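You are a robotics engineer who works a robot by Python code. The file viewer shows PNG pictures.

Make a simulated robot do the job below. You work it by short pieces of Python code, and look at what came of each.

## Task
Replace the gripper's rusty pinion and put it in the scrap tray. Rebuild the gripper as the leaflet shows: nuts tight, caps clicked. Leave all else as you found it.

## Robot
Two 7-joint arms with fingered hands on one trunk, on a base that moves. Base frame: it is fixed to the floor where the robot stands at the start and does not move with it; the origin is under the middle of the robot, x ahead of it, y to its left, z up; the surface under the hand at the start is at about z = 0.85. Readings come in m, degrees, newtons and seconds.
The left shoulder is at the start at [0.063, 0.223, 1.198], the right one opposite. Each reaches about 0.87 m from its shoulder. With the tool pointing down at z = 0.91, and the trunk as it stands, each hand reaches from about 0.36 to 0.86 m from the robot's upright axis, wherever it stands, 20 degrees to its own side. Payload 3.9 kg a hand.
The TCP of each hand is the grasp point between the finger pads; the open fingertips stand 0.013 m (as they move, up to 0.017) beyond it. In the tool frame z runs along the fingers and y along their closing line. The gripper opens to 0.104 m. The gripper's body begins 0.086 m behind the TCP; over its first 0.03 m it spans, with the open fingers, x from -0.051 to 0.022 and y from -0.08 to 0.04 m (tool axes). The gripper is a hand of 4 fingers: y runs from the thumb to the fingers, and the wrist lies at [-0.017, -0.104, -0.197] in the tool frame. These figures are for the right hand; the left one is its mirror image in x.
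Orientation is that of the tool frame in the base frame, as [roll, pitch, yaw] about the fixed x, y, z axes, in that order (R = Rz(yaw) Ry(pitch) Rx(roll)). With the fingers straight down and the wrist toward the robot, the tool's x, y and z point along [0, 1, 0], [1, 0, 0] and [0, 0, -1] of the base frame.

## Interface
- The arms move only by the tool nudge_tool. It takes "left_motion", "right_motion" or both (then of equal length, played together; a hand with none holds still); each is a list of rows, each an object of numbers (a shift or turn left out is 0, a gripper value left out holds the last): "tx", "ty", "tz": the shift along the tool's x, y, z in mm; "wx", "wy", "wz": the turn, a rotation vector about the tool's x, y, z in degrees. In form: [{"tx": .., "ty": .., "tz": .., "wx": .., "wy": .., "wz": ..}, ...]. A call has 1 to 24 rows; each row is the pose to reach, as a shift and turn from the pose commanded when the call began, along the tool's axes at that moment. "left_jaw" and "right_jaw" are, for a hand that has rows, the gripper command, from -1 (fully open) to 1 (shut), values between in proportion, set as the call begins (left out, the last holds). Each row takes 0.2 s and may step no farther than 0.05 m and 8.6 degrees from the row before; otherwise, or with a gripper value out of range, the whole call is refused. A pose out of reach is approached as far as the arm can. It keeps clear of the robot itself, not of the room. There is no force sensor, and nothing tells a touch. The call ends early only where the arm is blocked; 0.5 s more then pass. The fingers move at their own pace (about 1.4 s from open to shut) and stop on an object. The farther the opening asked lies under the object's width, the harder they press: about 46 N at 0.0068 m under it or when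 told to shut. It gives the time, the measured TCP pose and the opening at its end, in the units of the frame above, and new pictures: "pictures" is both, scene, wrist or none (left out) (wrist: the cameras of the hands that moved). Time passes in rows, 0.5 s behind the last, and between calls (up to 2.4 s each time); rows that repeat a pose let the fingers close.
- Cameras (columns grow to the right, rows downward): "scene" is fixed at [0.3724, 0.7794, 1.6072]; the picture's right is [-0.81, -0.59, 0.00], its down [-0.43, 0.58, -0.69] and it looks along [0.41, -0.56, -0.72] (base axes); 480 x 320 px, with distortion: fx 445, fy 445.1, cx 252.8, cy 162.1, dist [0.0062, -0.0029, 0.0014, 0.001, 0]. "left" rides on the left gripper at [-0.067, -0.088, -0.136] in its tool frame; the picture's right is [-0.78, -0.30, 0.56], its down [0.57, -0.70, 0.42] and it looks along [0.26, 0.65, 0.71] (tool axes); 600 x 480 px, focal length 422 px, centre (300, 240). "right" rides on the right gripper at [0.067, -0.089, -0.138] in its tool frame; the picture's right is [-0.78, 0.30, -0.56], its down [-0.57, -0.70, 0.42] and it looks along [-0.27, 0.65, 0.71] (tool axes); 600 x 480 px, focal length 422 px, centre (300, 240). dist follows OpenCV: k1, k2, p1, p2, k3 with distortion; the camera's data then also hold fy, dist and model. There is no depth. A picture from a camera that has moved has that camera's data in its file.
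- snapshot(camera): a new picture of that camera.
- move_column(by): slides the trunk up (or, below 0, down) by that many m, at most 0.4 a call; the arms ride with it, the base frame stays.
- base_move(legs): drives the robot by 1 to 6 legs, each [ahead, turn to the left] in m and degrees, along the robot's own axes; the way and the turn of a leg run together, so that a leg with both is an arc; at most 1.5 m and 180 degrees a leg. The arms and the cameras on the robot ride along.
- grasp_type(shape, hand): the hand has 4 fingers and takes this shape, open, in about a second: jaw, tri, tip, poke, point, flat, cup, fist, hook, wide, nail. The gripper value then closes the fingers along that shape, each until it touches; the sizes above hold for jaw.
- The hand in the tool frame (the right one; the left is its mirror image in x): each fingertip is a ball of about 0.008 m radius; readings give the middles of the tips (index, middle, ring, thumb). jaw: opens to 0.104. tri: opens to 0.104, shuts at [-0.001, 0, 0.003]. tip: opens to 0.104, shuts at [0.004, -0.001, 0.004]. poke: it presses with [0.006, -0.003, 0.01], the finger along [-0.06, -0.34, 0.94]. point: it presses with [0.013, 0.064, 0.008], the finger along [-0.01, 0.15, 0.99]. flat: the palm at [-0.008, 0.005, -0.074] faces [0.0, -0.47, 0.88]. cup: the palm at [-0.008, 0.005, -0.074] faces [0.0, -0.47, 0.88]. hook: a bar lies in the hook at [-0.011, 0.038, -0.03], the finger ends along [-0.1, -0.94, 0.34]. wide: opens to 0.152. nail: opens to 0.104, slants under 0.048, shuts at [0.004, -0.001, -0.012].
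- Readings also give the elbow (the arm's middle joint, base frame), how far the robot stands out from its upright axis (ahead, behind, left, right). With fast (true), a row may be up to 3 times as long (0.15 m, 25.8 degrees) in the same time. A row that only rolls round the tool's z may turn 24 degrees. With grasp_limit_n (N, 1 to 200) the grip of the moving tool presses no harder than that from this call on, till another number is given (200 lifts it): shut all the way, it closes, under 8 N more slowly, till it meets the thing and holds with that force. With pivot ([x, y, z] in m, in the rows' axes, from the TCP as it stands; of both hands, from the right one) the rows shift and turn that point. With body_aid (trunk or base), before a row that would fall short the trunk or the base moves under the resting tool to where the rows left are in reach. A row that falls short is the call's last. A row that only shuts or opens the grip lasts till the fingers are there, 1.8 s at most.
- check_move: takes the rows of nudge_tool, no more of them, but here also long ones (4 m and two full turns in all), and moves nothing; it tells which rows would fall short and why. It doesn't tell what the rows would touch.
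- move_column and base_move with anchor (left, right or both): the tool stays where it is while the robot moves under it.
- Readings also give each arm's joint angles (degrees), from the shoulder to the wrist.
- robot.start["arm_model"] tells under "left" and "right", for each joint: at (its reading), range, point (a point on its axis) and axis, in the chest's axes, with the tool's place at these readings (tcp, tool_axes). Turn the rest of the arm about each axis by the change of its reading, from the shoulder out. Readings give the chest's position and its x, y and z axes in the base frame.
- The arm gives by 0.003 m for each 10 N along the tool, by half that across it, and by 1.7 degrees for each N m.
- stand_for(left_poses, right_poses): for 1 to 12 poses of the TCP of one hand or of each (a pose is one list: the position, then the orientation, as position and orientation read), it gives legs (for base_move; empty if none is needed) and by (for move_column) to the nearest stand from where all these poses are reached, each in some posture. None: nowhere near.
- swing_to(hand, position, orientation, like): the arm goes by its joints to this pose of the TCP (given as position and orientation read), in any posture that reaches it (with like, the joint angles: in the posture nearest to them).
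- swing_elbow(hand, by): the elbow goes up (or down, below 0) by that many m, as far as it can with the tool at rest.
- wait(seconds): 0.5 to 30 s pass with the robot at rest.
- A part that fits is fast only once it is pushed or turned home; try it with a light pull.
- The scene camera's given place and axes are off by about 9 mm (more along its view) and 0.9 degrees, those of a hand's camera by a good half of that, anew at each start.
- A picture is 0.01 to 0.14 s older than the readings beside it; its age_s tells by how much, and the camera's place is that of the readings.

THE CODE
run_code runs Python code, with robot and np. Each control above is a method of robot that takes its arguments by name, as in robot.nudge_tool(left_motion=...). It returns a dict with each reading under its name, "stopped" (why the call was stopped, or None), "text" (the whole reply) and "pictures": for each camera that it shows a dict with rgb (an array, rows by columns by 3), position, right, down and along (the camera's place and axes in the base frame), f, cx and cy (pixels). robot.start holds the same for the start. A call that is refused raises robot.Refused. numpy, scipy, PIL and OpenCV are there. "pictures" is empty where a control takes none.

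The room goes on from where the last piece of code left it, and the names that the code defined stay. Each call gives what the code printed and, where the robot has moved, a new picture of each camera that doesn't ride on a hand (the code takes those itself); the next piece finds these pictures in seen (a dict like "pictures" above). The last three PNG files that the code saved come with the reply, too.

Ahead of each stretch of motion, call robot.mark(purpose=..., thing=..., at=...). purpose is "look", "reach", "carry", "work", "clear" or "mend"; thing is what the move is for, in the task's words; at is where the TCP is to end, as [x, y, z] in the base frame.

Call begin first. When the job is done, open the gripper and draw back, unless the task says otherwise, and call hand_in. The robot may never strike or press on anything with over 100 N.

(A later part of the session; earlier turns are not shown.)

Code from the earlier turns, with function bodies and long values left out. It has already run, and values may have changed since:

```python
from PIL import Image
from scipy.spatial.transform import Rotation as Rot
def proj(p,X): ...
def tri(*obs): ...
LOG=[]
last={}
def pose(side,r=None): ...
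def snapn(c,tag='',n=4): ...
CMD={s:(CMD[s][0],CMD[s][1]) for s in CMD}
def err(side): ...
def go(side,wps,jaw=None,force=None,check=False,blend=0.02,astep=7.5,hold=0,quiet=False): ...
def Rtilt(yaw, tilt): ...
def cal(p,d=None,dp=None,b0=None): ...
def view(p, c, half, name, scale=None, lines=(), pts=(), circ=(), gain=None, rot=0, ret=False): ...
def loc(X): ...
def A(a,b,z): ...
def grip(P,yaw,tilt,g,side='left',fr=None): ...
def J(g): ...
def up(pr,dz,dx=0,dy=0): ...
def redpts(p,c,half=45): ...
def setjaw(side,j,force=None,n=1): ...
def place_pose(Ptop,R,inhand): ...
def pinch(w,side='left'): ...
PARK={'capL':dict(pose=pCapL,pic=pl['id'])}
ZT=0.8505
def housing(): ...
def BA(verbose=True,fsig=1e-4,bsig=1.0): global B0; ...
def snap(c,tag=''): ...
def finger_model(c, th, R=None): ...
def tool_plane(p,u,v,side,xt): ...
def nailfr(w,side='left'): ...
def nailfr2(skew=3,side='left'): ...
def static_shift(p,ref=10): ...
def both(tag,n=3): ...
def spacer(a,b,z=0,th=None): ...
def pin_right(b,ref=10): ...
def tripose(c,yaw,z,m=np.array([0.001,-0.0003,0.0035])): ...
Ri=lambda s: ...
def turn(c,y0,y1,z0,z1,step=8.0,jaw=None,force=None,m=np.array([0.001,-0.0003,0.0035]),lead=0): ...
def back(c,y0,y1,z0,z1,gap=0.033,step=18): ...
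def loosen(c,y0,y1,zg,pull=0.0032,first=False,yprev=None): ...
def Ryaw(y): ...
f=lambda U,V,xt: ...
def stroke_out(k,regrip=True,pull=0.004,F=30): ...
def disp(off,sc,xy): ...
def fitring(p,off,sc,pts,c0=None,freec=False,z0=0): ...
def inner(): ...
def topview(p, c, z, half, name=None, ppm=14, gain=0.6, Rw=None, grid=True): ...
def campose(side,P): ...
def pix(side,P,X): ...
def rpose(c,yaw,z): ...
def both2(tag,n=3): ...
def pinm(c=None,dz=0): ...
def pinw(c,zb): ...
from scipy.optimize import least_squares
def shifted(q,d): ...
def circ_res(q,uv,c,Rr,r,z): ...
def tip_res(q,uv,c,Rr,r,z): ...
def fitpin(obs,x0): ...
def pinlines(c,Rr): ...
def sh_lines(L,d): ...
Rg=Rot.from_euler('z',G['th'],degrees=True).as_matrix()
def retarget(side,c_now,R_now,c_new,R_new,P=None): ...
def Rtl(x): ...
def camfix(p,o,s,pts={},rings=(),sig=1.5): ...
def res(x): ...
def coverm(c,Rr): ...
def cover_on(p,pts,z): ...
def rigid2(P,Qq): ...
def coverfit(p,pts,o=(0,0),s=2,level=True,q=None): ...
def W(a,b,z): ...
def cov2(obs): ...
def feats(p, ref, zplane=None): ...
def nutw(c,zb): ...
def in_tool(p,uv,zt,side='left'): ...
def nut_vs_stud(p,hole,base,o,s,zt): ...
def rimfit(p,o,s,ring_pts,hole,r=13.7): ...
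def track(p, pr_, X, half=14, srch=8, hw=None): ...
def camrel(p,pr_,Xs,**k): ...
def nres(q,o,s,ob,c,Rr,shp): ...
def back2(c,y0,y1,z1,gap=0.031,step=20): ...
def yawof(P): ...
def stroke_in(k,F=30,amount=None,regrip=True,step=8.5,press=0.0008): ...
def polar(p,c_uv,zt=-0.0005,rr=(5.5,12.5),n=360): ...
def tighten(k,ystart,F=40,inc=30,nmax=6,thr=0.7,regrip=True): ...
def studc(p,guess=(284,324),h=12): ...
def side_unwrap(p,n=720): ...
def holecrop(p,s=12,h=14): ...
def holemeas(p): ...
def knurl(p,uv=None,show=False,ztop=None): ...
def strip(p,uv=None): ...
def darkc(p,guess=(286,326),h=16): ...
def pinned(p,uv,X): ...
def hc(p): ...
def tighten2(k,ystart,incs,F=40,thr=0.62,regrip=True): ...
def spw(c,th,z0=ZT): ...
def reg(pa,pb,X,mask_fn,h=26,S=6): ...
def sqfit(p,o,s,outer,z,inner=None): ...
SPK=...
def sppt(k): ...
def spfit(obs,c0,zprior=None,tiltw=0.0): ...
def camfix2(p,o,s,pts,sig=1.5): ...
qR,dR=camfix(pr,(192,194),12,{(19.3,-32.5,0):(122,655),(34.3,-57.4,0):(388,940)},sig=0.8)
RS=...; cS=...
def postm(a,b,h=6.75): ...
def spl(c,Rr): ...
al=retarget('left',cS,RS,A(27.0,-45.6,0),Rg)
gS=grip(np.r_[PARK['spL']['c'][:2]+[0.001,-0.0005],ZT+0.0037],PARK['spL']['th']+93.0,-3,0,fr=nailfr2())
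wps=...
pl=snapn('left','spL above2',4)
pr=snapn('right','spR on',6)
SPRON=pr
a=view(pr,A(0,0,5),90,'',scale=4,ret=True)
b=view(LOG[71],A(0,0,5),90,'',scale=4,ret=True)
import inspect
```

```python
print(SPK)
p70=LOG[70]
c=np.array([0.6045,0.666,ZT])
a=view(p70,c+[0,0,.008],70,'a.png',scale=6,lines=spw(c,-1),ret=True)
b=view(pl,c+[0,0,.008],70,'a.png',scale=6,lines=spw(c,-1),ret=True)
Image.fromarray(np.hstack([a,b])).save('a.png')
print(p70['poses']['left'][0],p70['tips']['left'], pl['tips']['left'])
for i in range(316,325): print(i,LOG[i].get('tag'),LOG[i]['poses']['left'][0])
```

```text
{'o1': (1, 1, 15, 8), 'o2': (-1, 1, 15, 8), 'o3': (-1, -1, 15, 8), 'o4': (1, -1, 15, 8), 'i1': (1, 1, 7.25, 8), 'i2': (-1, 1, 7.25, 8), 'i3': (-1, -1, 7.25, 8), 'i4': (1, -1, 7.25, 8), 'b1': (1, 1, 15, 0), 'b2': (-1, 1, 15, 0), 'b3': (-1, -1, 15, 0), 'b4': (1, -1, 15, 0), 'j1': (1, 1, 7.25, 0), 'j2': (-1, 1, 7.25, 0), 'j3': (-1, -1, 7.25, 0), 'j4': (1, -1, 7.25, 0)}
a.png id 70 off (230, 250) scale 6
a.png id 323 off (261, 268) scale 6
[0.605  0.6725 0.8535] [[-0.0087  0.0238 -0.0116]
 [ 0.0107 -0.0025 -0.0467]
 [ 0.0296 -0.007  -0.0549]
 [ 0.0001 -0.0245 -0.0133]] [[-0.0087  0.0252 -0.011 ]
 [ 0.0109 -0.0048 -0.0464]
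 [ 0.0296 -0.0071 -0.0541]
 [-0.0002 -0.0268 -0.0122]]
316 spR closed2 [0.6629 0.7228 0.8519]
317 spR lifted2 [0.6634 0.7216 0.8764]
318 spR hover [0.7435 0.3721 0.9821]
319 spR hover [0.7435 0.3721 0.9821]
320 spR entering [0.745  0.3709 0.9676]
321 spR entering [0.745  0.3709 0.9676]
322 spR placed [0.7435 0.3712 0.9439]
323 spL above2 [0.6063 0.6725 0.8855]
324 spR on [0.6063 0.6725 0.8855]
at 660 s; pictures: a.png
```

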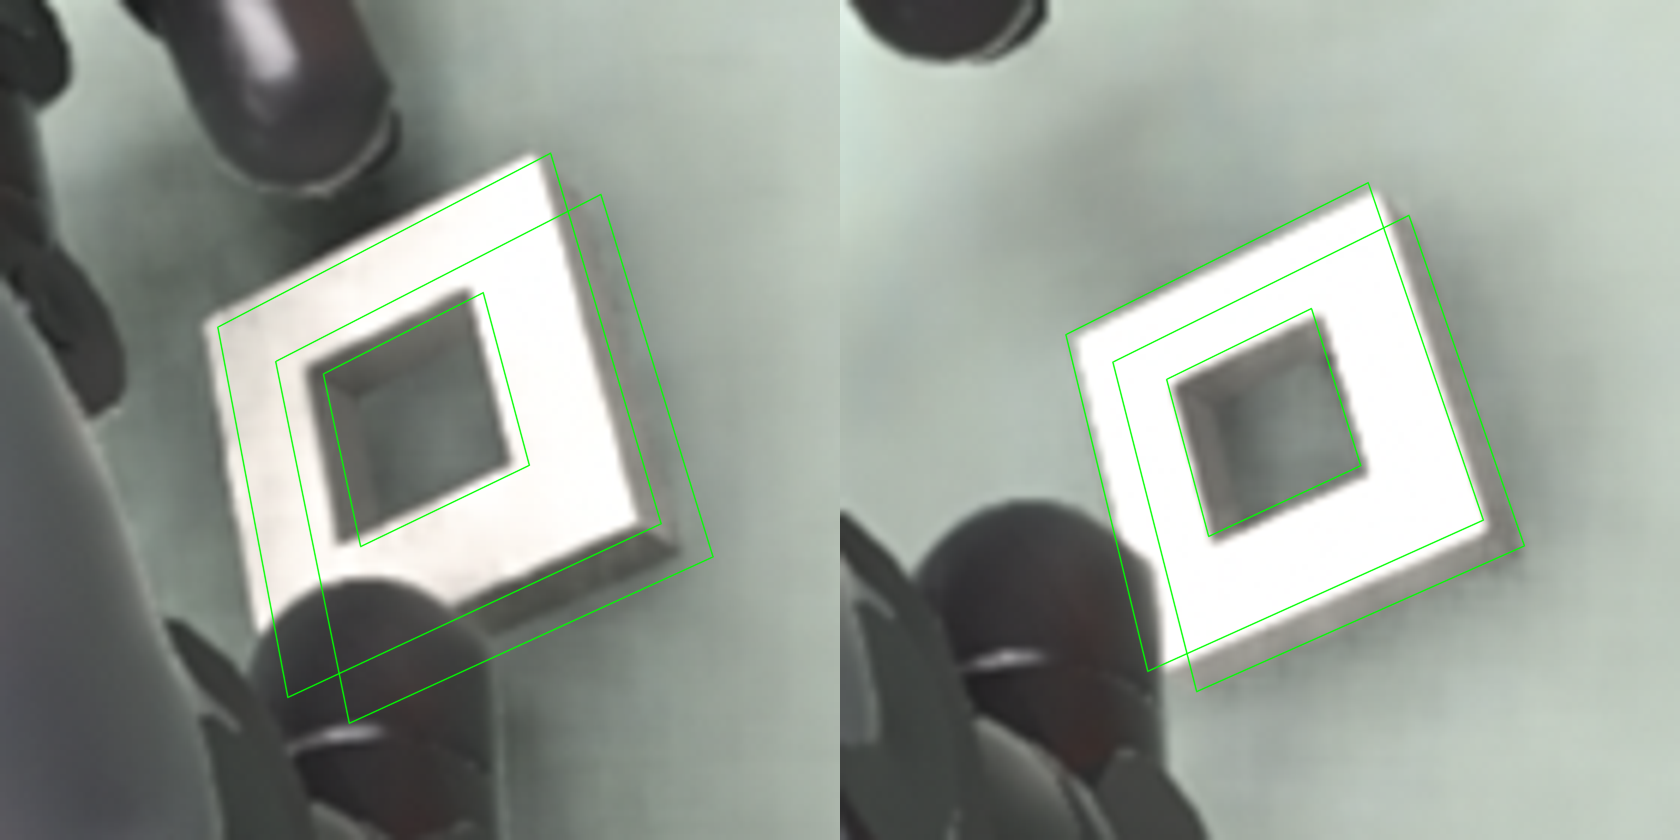

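```python
gS=(np.array([0.6054,0.6698,0.8518]),gS[1])
robot.mark(purpose='reach',thing='spacer',at=gS[0].tolist())
go('left',[(up(gS,0.015)[0],gS[1],0.012),(gS[0],gS[1],0.005)],blend=0.005)
p1=snap('left','spL down2')
setjaw('left',1,10,n=3)
p2=snap('left','spL closed2')
a=view(p1,c+[0,0,.008],80,'a.png',scale=5,lines=spw(c,-1),ret=True)
b=view(p2,c+[0,0,.008],80,'a.png',scale=5,lines=spw(c,-1),ret=True)
Image.fromarray(np.hstack([a,b])).save('a.png')
```

```text
t 661.9 left [0.6047, 0.6711, 0.851] [-179.7, 2.8, 94.9] gap 0.0348 err mm [-0.7  1.3 -0.8] deg [ 0.2  0.2 -0.1] q [38, 109, -89, 115, 6, -10, 100]
t 663.6 left [0.604, 0.6703, 0.8524] [-179.7, 2.8, 95.0] gap 0.0224 err mm [-1.4  0.5  0.6] deg [ 0.2  0.2 -0. ] q [38, 109, -89, 115, 6, -10, 100]
  tips [-0.0096, 0.0181, -0.0107] [0.0002, -0.0223, -0.0125]
a.png id 325 off (209, 241) scale 5
a.png id 326 off (210, 242) scale 5
at 664 s; pictures: scene, a.png
```

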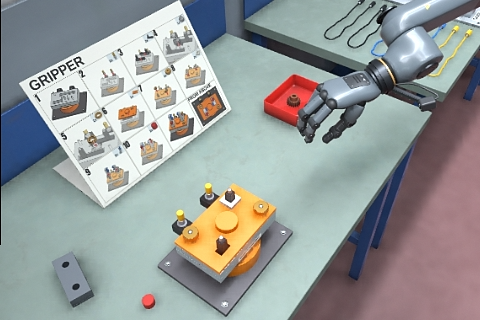

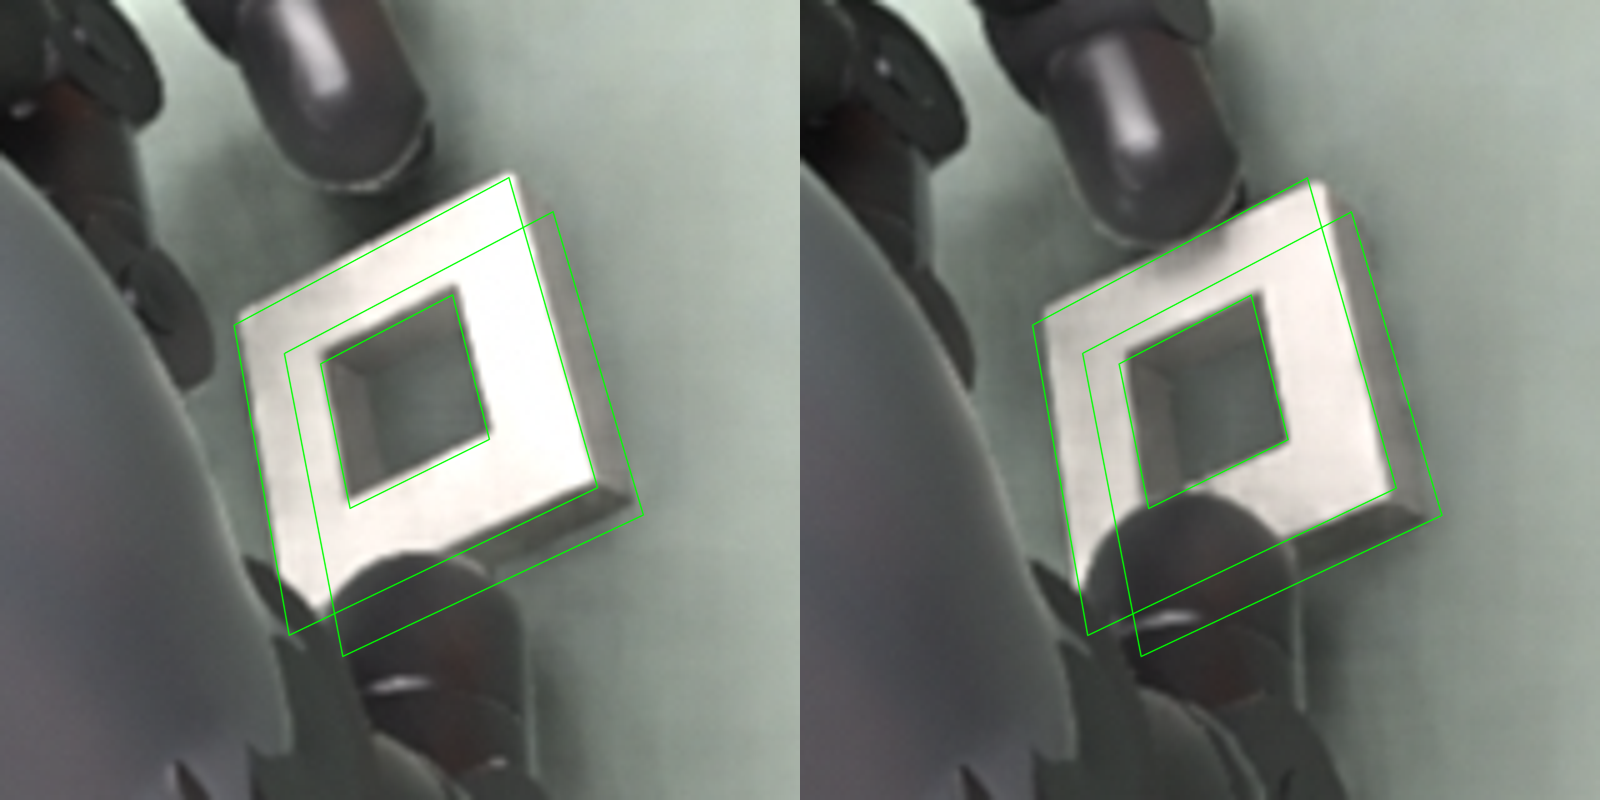

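```python
print(LOG[316]['tips']['left'][[0,3]],p2['tips']['left'][[0,3]])
robot.mark(purpose='carry',thing='spacer',at=up(gS,0.025)[0].tolist())
go('left',[(up(gS,0.009)[0],gS[1],0.003),(up(gS,0.025)[0],gS[1],0.006)],blend=0.002)
pl=snapn('left','spL lifted2',3)
view(pl,c+[0,0,.008+0.025],80,'a.png',scale=6,lines=spw(c,-1,ZT+0.025))
print(pl['tips']['left'][[0,3]])
```

```text
[[-0.0094  0.0179 -0.0113]
 [ 0.0004 -0.0211 -0.013 ]] [[-0.0096  0.0181 -0.0107]
 [ 0.0002 -0.0223 -0.0125]]
t 665.5 left [0.6043, 0.6718, 0.8777] [-179.7, 2.8, 94.9] gap 0.0223 err mm [-1.1  2.   0.9] deg [ 0.2  0.2 -0.1] q [39, 113, -87, 120, 20, -12, 88]
a.png id 327 off (211, 237) scale 6
[[-0.0096  0.0181 -0.0107]
 [ 0.0002 -0.0223 -0.0125]]
at 666 s; pictures: scene, a.png
```

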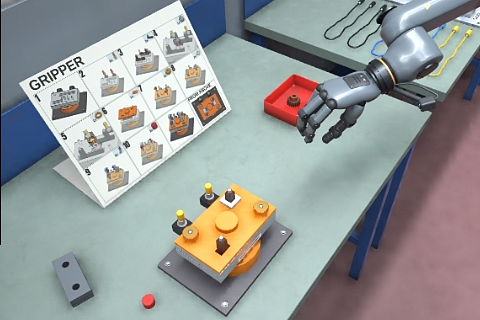

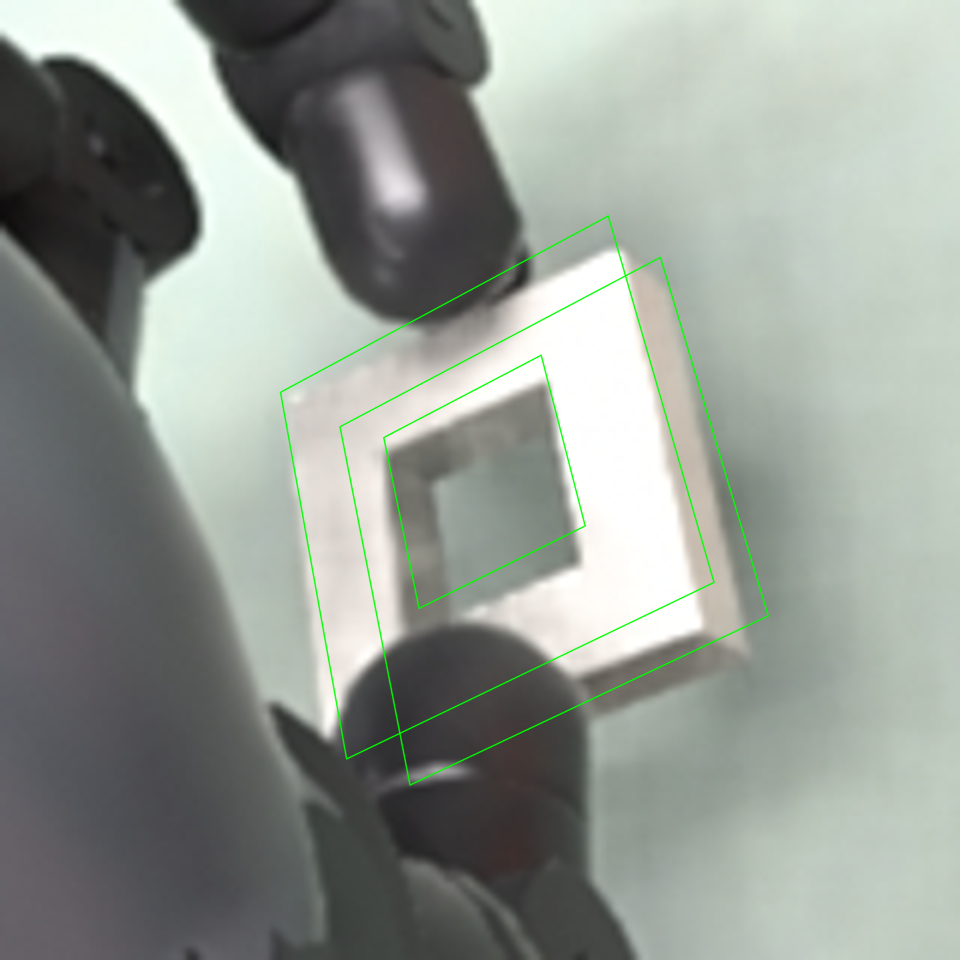

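```python
obs=[(cal(pl),(211,237),6,{'o1':(285,400),'o4':(620,248),'o3':(702,628),'i1':(386,450),'i4':(546,381),'i3':(583,567),'b4':(660,287),'b3':(748,655),'j1':(436,482)})]
cS,RS=spfit(obs,c+[0,0,0.025],zprior=(ZT+0.0253,1.0),tiltw=0.15)
x,Rr=pose('left');print(cS,Rr.T@(cS-x)*1000)
Pt=retarget('left',cS,RS,A(-26.5,47.5,41),Rg,P=pose('left'))
print(Pt[0],yawof(Pt),Rot.from_matrix(Pt[1]).as_euler('xyz',degrees=True))
view(pl,cS,80,'a.png',scale=6,lines=spl(cS,RS))
view(LOG[324],A(-26.5,47.5,18),40,'b.png',scale=10,lines=postm(-26.5,47.5))
```

```text
spacer [-109.4  249.6  -67.5] yaw -4.09 tilt [ 0.65 -1.15] rms 0.56
[0.6043 0.6679 0.8732] [-3.6175 -0.2859  4.6575]
[0.6848 0.4688 0.9861] 99.05871780207872 [-178.4941    3.3461   99.0587]
a.png id 327 off (220, 247) scale 6
b.png id 324 off (105, 122) scale 10
at 666 s; pictures: a.png, b.png
```

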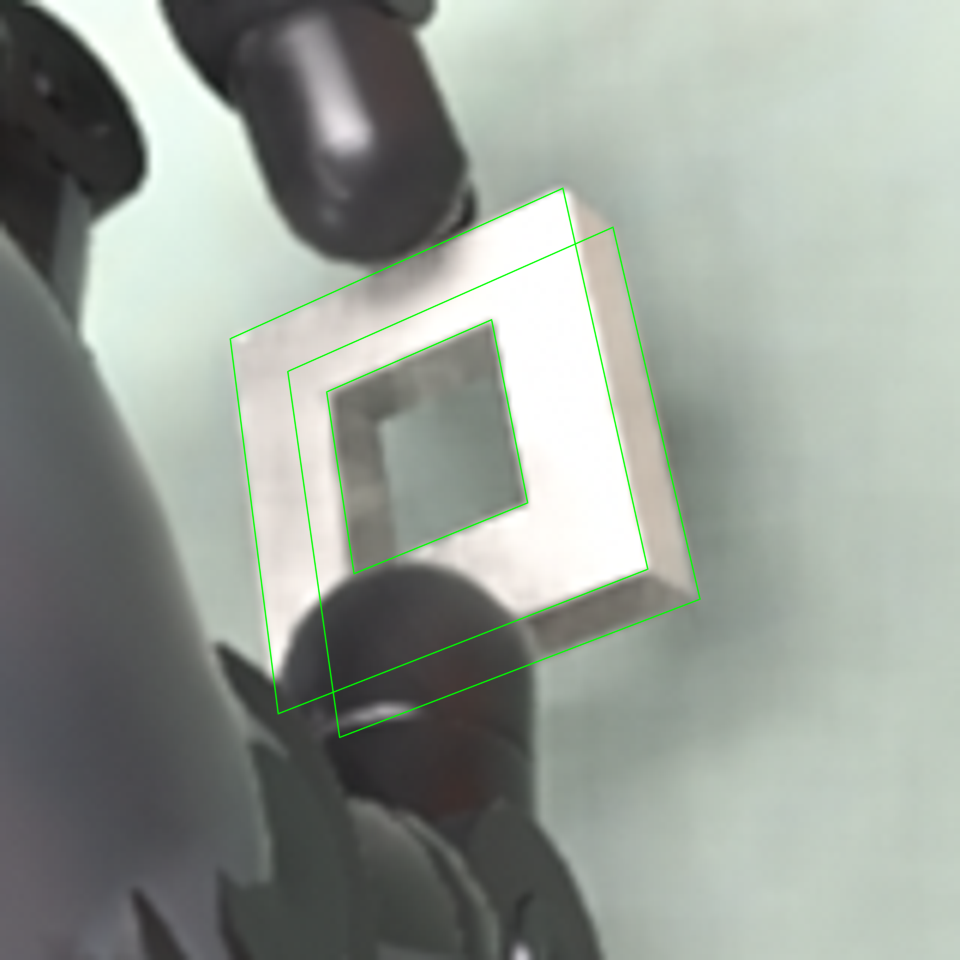

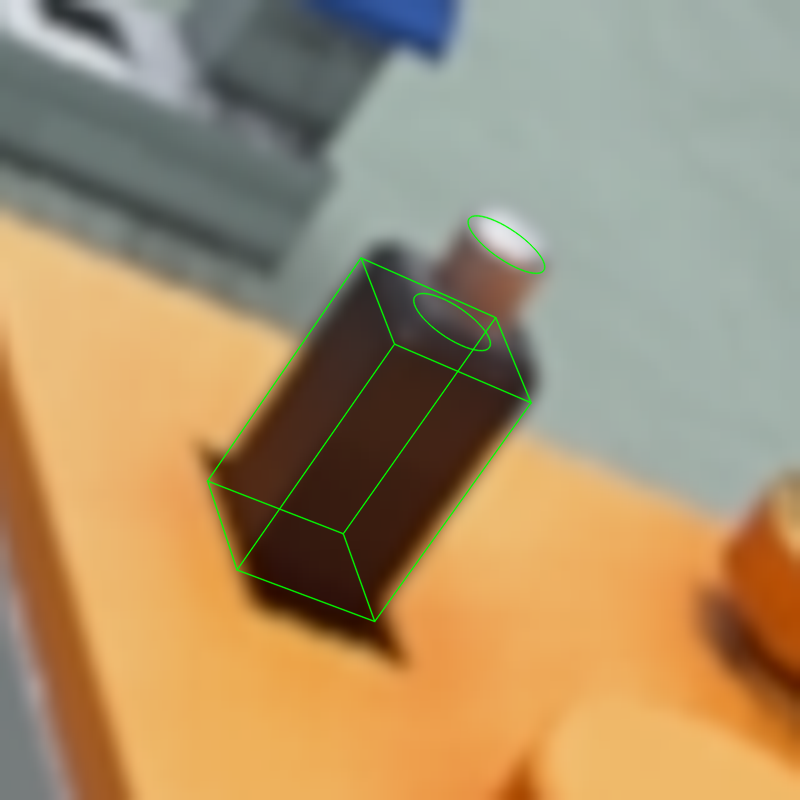

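```python
Rh=Rtilt(99,-3)
print(Rot.from_matrix(Rh).as_euler('xyz',degrees=True))
Rh=Rot.from_rotvec([0,0.5,0],degrees=True).as_matrix()@Rh
print(Rot.from_matrix(Rh).as_euler('xyz',degrees=True))
H=(np.array([0.6855,0.4680,0.9845]),Rh)
robot.mark(purpose='carry',thing='spacer',at=H[0].tolist())
go('left',[([0.615,0.645,0.96],Rh,0.022,0.04),([0.665,0.53,1.01],Rh,0.028,0.04),(H[0]+[0,0,0.018],Rh,0.02,0.012),(H[0],Rh,0.007)])
pl,pr=both('spL hover')
x,Rr=pose('left');cS2=x+Rr@(LOG[327]['poses']['left'][1].T@(cS-LOG[327]['poses']['left'][0]));RS2=Rr@LOG[327]['poses']['left'][1].T@RS
print(loc(cS2))
view(pl,A(-26.5,47.5,30),100,'a.png',scale=5,lines=spl(cS2,RS2)+postm(-26.5,47.5))
view(pr,A(-26.5,47.5,30),50,'b.png',scale=10,lines=spl(cS2,RS2)+postm(-26.5,47.5))
```

```text
[180.   3.  99.]
[-179.5055    2.9217   99.0255]
t 668.8 left [0.6844, 0.4688, 0.985] [-179.1, 2.8, 98.9] gap 0.0221 err mm [-1.1  0.8  0.5] deg [ 0.1  0.4 -0.1] q [55, 92, -69, 134, 47, -59, 82]
observer shift [0.593  1.2561] 0.9750768023796397
[-26.8  47.5  39.8]
a.png id 328 off (215, 237) scale 5
b.png id 329 off (102, 102) scale 10
at 669 s; pictures: scene, a.png, b.png
```

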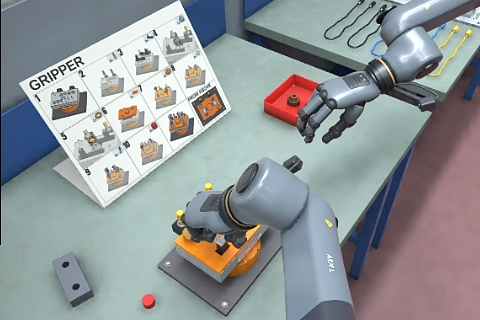

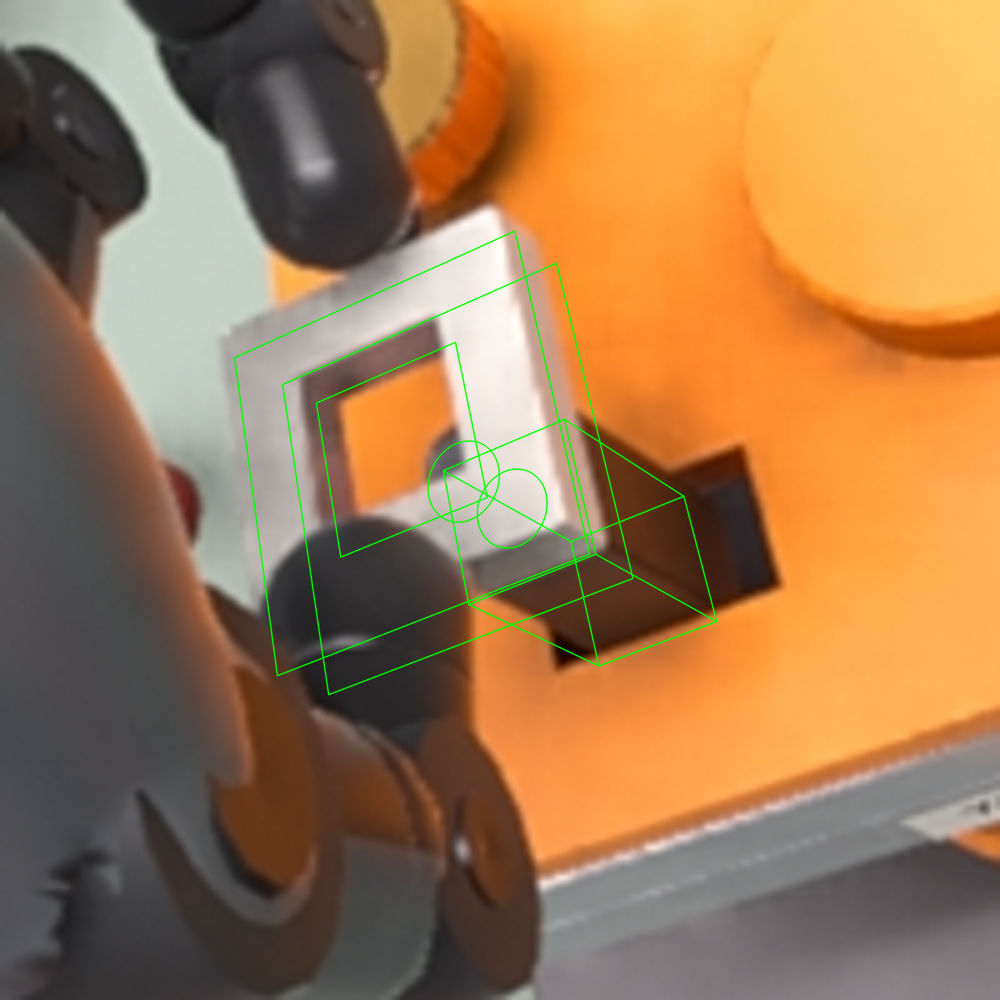

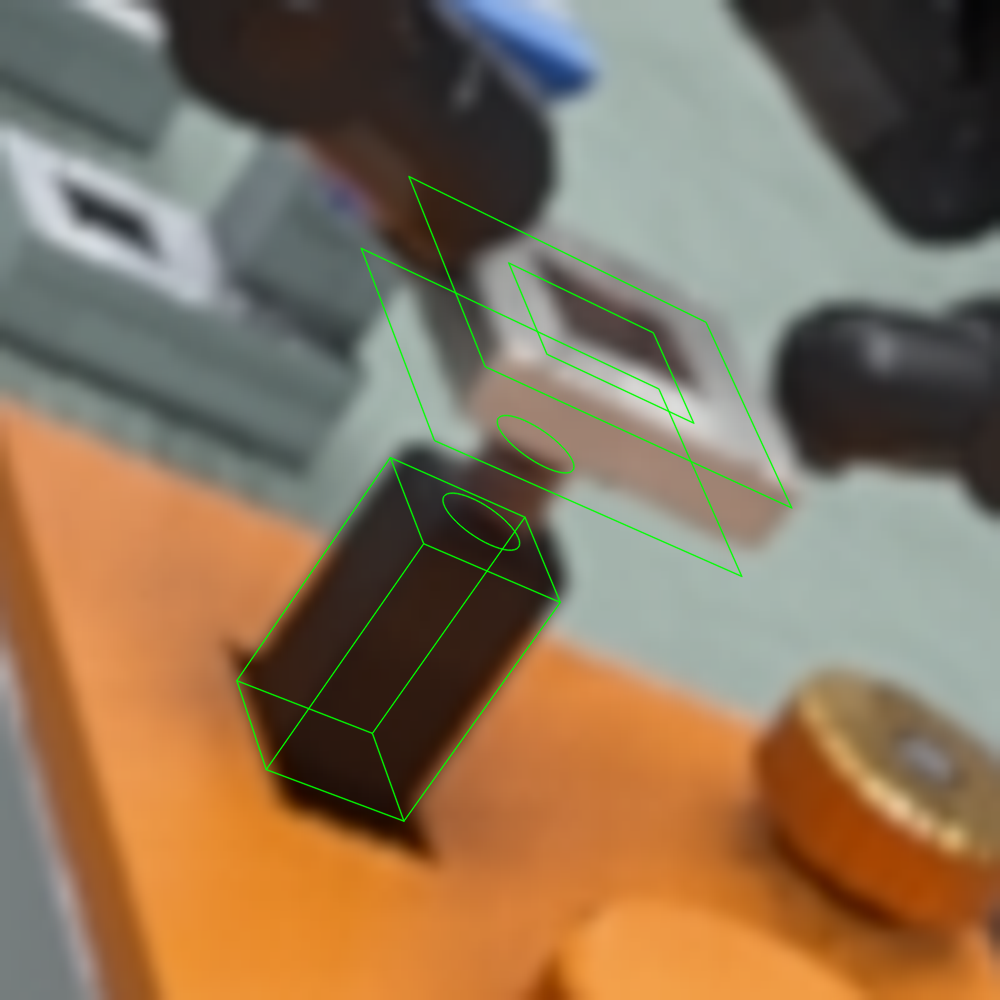

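```python
view(pl,A(-26.5,47.5,30),70,'a.png',scale=7)
view(pr,A(-26.5,47.5,28),45,'b.png',scale=11,gain=0.75)
```

```text
a.png id 328 off (245, 267) scale 7
b.png id 329 off (105, 109) scale 11
at 669 s; pictures: a.png, b.png
```

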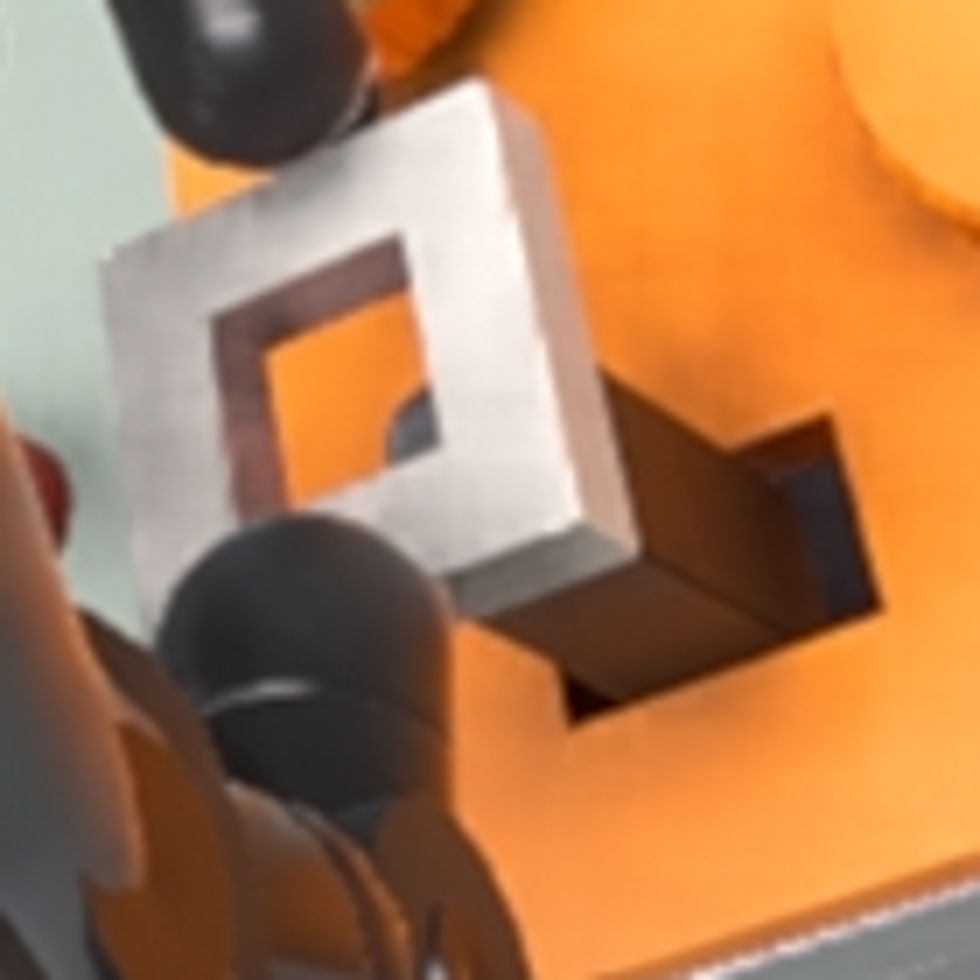

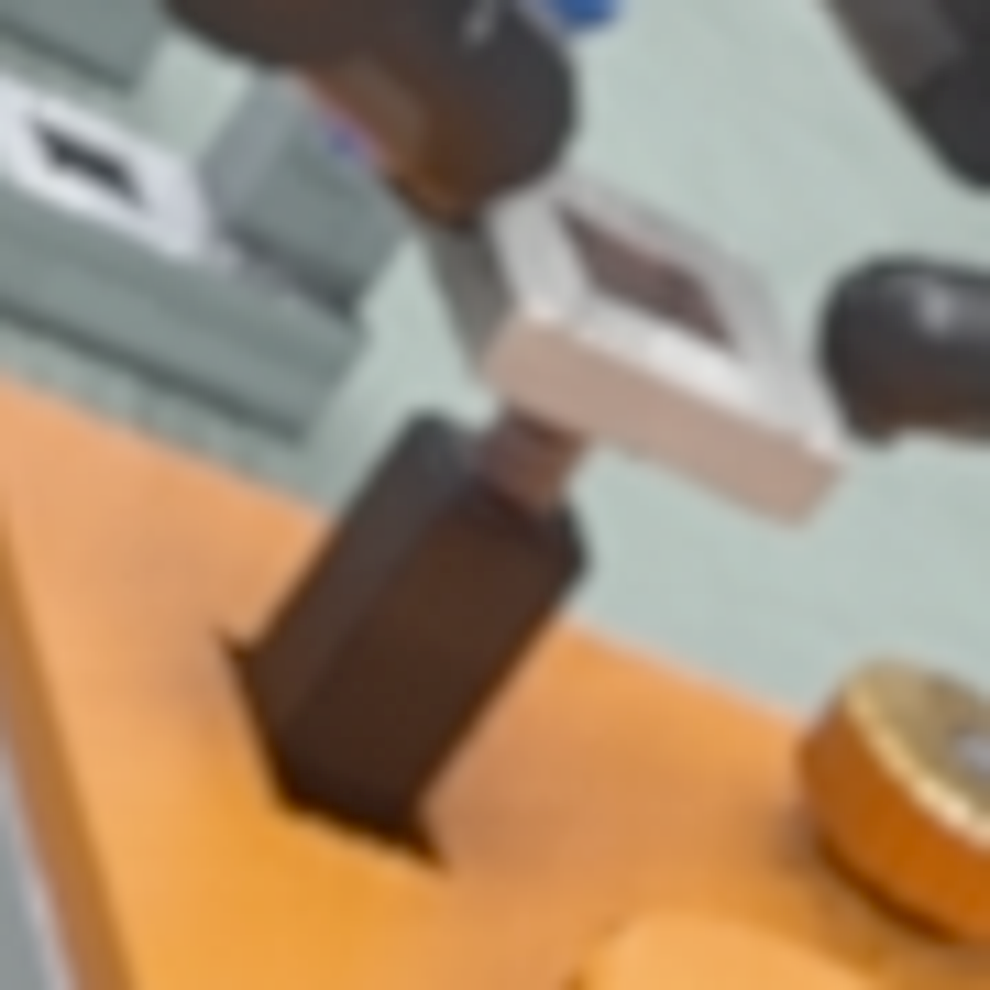

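```python
ol,sl=(245,267),7; orr,sr=(105,109),11
ql,dl=camfix(pl,ol,sl,{(-19.3,32.5,0):(832,411),(-34.3,32.5,0):(885,609),(-34.3,57.4,0):(570,731)},
   rings=[(A(0,0,12),21,[(832,30),(860,115),(920,178)])] if False else ())
qr,dr=camfix(pr,orr,sr,{(-34.3,57.4,0):(215,622),(-34.3,32.5,0):(280,800),(-19.3,32.5,0):(450,875)})
def line_res(q,o,s,X0,X1,pts):
    u0,u1=proj(q,X0),proj(q,X1);d=(u1-u0)/np.linalg.norm(u1-u0);n=np.array([-d[1],d[0]])
    return [float((np.array(disp(o,s,xy))-u0)@n) for xy in pts]
def postfit(E,c0,h0=6.75,fixh=False):
    def res(x):
        r=[]
        for q,o,s,(sa,sb),pts in E:
            a=x[0]+sa*x[2];b=x[1]+sb*x[2]
            r+=line_res(q,o,s,A(a,b,0),A(a,b,26),pts)
        return r+[(x[2]-h0)*(10 if fixh else 0.5)]
    s_=least_squares(res,[*c0,h0]);print('post',s_.x.round(2),s_.fun.round(1));return s_.x
E=[(ql,ol,sl,(1,-1),[(604,365),(730,452)]),(ql,ol,sl,(-1,-1),[(645,560),(785,640)]),(ql,ol,sl,(-1,1),[(470,622),(553,660),(622,702)]),
   (qr,orr,sr,(-1,1),[(260,640),(400,432)]),(qr,orr,sr,(-1,-1),[(290,745),(440,520)]),(qr,orr,sr,(1,-1),[(420,800),(580,575)])]
pL=postfit(E,(-26.5,47.5));postfit(E[:3],(-26.5,47.5),fixh=True)
obs=[(ql,ol,sl,{'o1':(102,262),'o4':(481,78),'o3':(583,521),'i1':(211,318),'i4':(402,233),'i3':(442,446),'b4':(543,130),'b3':(642,556),'j1':(266,352)}),
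     (qr,orr,sr,{'o3':(523,308),'b3':(478,372),'o4':(848,462),'b4':(800,530),'i2':(552,200),'i4':(740,358),'i1':(700,277),'i3':(590,288)})]
cS,RS=spfit(obs,cS2,tiltw=0.05)
spfit(obs[:1],cS2,tiltw=0.05)
view(pl,A(-26.5,47.5,30),70,'a.png',scale=7,lines=sh_lines(spl(cS,RS)+postm(*pL[:2]),dl))
view(pr,A(-26.5,47.5,28),45,'b.png',scale=11,gain=0.75,lines=sh_lines(spl(cS,RS)+postm(*pL[:2]),dr))
```

```text
cam 328 [-1.16  0.09 -2.41] rms 0.54
cam 329 [-0.06 -0.6  -1.76] rms 0.39
post [-26.24  47.18   6.68] [ 0.9  0.4 -0.7 -0.7  0.1  0.4 -0.7  0.6  0.3  0.8  0.3 -0.7 -0.8 -0. ]
post [-26.6   46.82   6.75] [ 0.6  0.1 -0.7 -0.7  0.4  0.7 -0.4 -0. ]
spacer [-26.4  47.7  39.9] yaw 0.1 tilt [-0.11  1.05] rms 0.59
spacer [-24.3  49.5  36.4] yaw 0.01 tilt [ 1.13 -0.26] rms 0.42
a.png id 328 off (245, 267) scale 7
b.png id 329 off (105, 109) scale 11
at 669 s; pictures: a.png, b.png
```

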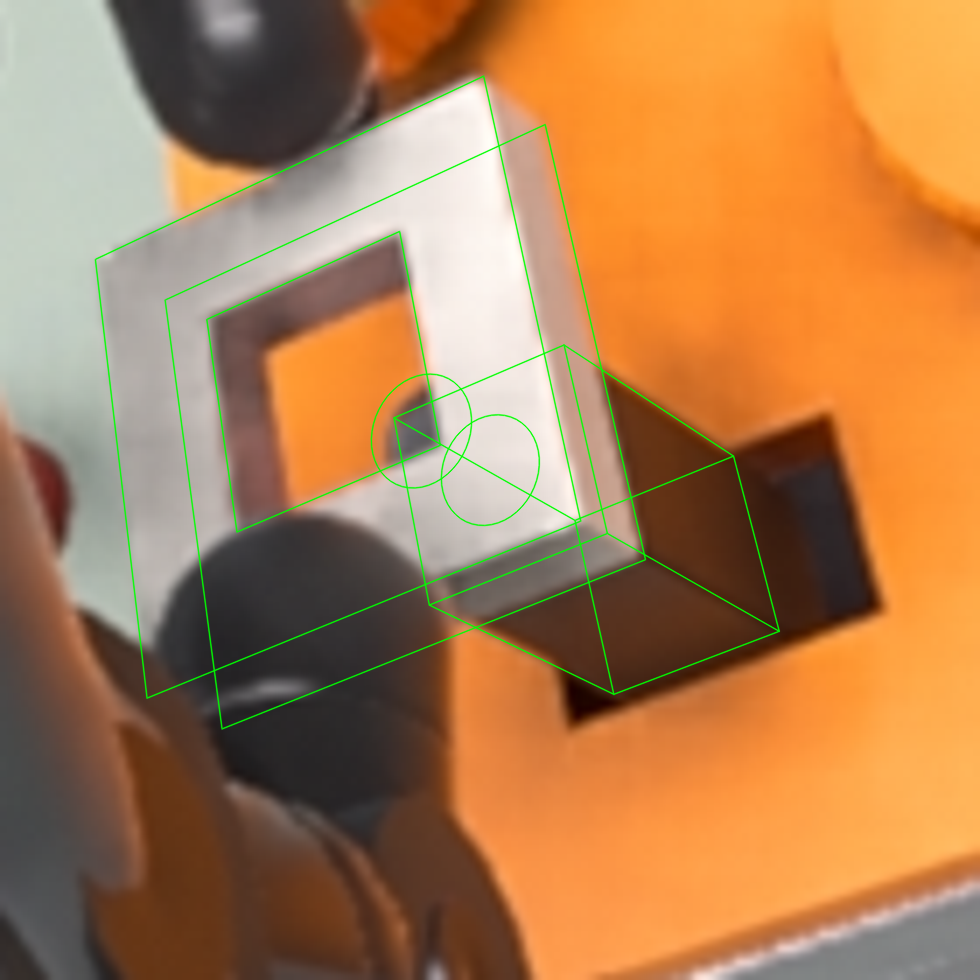

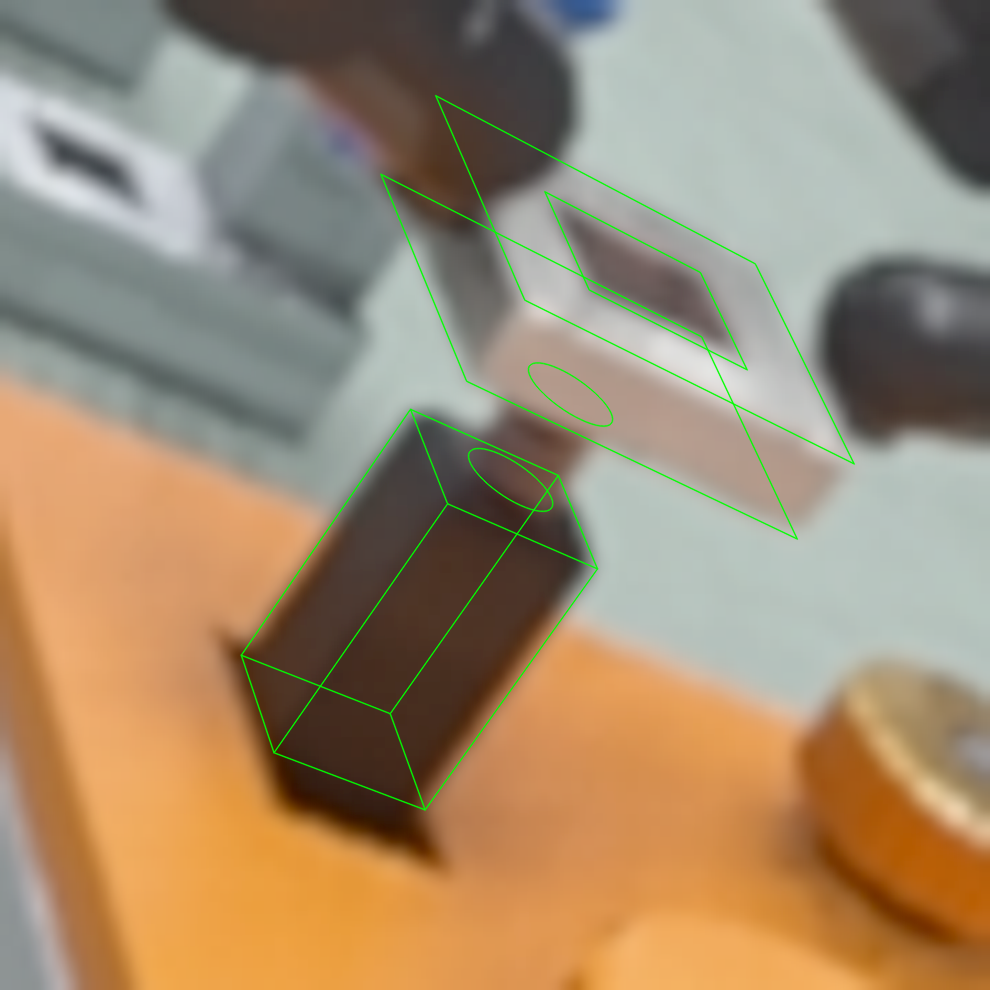

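```python
H2=(CMD['left'][0]+np.array([0.0001,-0.0005,-0.0105]),CMD['left'][1])
robot.mark(purpose='carry',thing='spacer',at=(H2[0]-[0,0,0.03]).tolist())
go('left',[(H2[0],H2[1],0.004)])
pl,pr=both('spL entering')
cS3=cS+np.array([0.0001,-0.0005,-0.0105])
view(pl,A(-26.5,47.5,25),70,'a.png',scale=7,lines=sh_lines(spl(cS3,RS)+postm(*pL[:2]),dl))
view(pr,A(-26.5,47.5,25),45,'b.png',scale=11,gain=0.75,lines=sh_lines(spl(cS3,RS)+postm(*pL[:2]),dr))
```

```text
t 669.7 left [0.6845, 0.4671, 0.9743] [-179.1, 2.8, 98.9] gap 0.0221 err mm [-1.1 -0.4  0.3] deg [ 0.1  0.4 -0.1] q [56, 91, -72, 134, 44, -58, 83]
observer shift [0.8575 1.1941] 0.9768851945667651
a.png id 330 off (232, 261) scale 7
b.png id 331 off (104, 111) scale 11
at 670 s; pictures: scene, a.png, b.png
```

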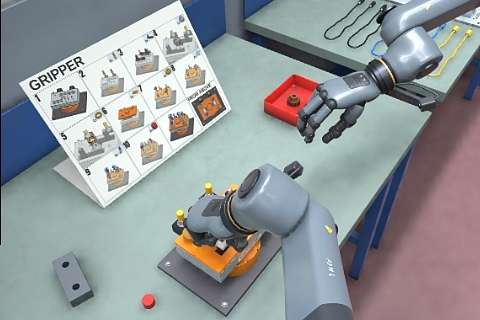

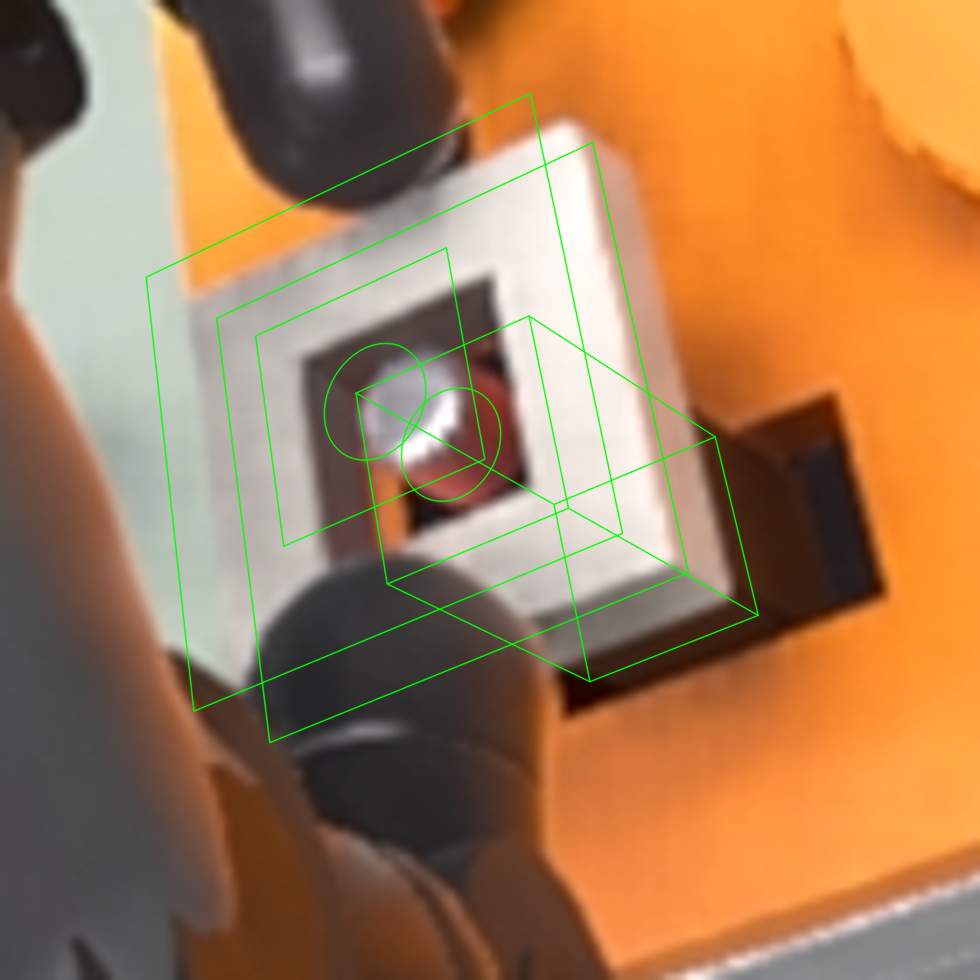

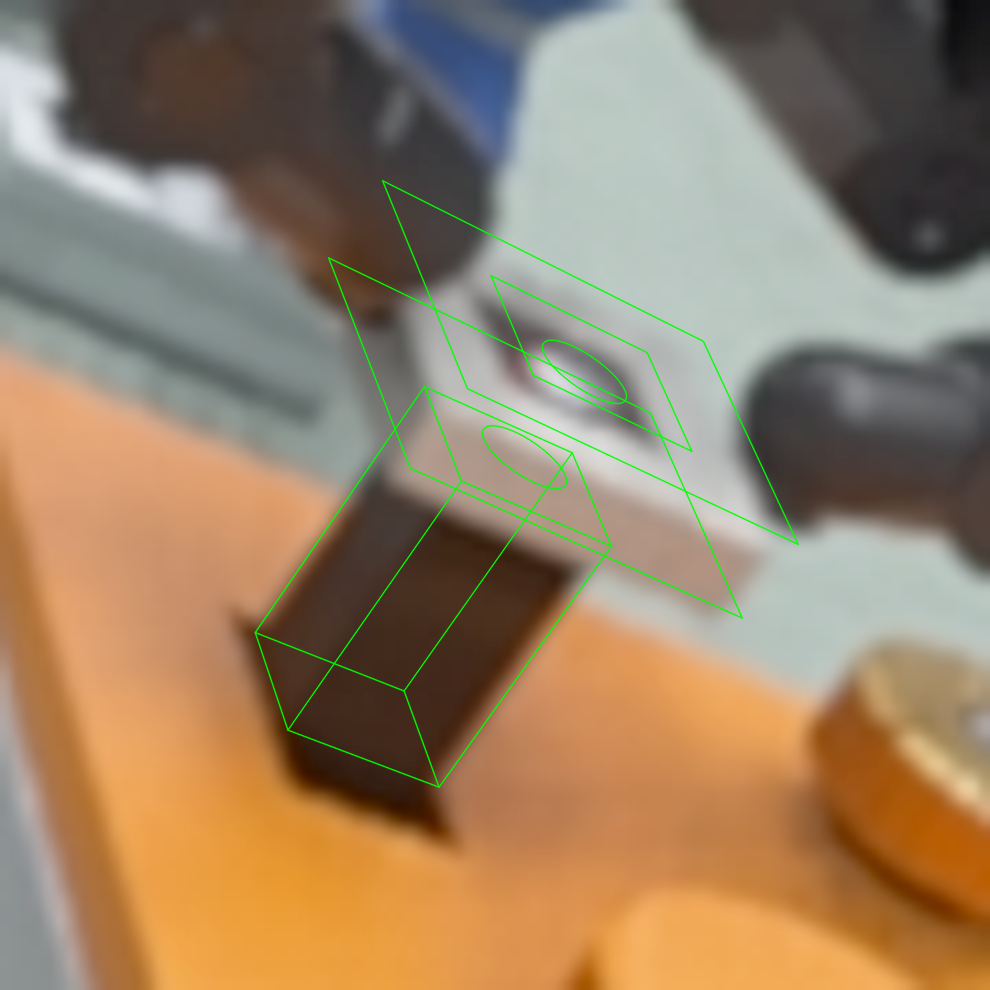

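```python
ol,sl=(232,261),7; orr,sr=(104,111),11
ql,dl=camfix(pl,ol,sl,{(-19.3,32.5,0):(835,391),(-34.3,32.5,0):(888,597),(-34.3,57.4,0):(565,719)})
qr,dr=camfix(pr,orr,sr,{(-34.3,57.4,0):(228,600),(-34.3,32.5,0):(292,778),(-19.3,32.5,0):(462,852)})
obs=[(ql,ol,sl,{'o1':(190,300),'o4':(571,118),'o3':(675,563),'i1':(302,358),'i4':(493,273),'i3':(532,487),'b4':(632,168),'b3':(735,597),'j1':(357,393)}),
     (qr,orr,sr,{'o3':(437,402),'b3':(388,472),'o4':(767,548),'b4':(718,620),'i2':(462,288),'i4':(657,445),'i1':(610,362),'i3':(505,378)})]
cS,RS=spfit(obs,cS3,tiltw=0.05)
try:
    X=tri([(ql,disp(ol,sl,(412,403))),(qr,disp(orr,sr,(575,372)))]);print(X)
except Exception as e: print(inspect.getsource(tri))
view(pl,A(-26.5,47.5,25),70,'a.png',scale=7,lines=sh_lines(spl(cS,RS)+postm(*pL[:2]),dl))
view(pr,A(-26.5,47.5,25),45,'b.png',scale=11,gain=0.75,lines=sh_lines(spl(cS,RS)+postm(*pL[:2]),dr))
```

```text
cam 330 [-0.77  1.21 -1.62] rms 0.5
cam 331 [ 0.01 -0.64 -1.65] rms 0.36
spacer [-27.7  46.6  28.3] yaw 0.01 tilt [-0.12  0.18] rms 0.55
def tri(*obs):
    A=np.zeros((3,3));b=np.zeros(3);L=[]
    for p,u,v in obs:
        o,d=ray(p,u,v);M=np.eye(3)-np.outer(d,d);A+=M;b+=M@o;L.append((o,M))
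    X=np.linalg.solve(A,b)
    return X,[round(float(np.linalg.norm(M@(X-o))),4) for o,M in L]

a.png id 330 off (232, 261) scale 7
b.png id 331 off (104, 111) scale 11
at 670 s; pictures: a.png, b.png
```

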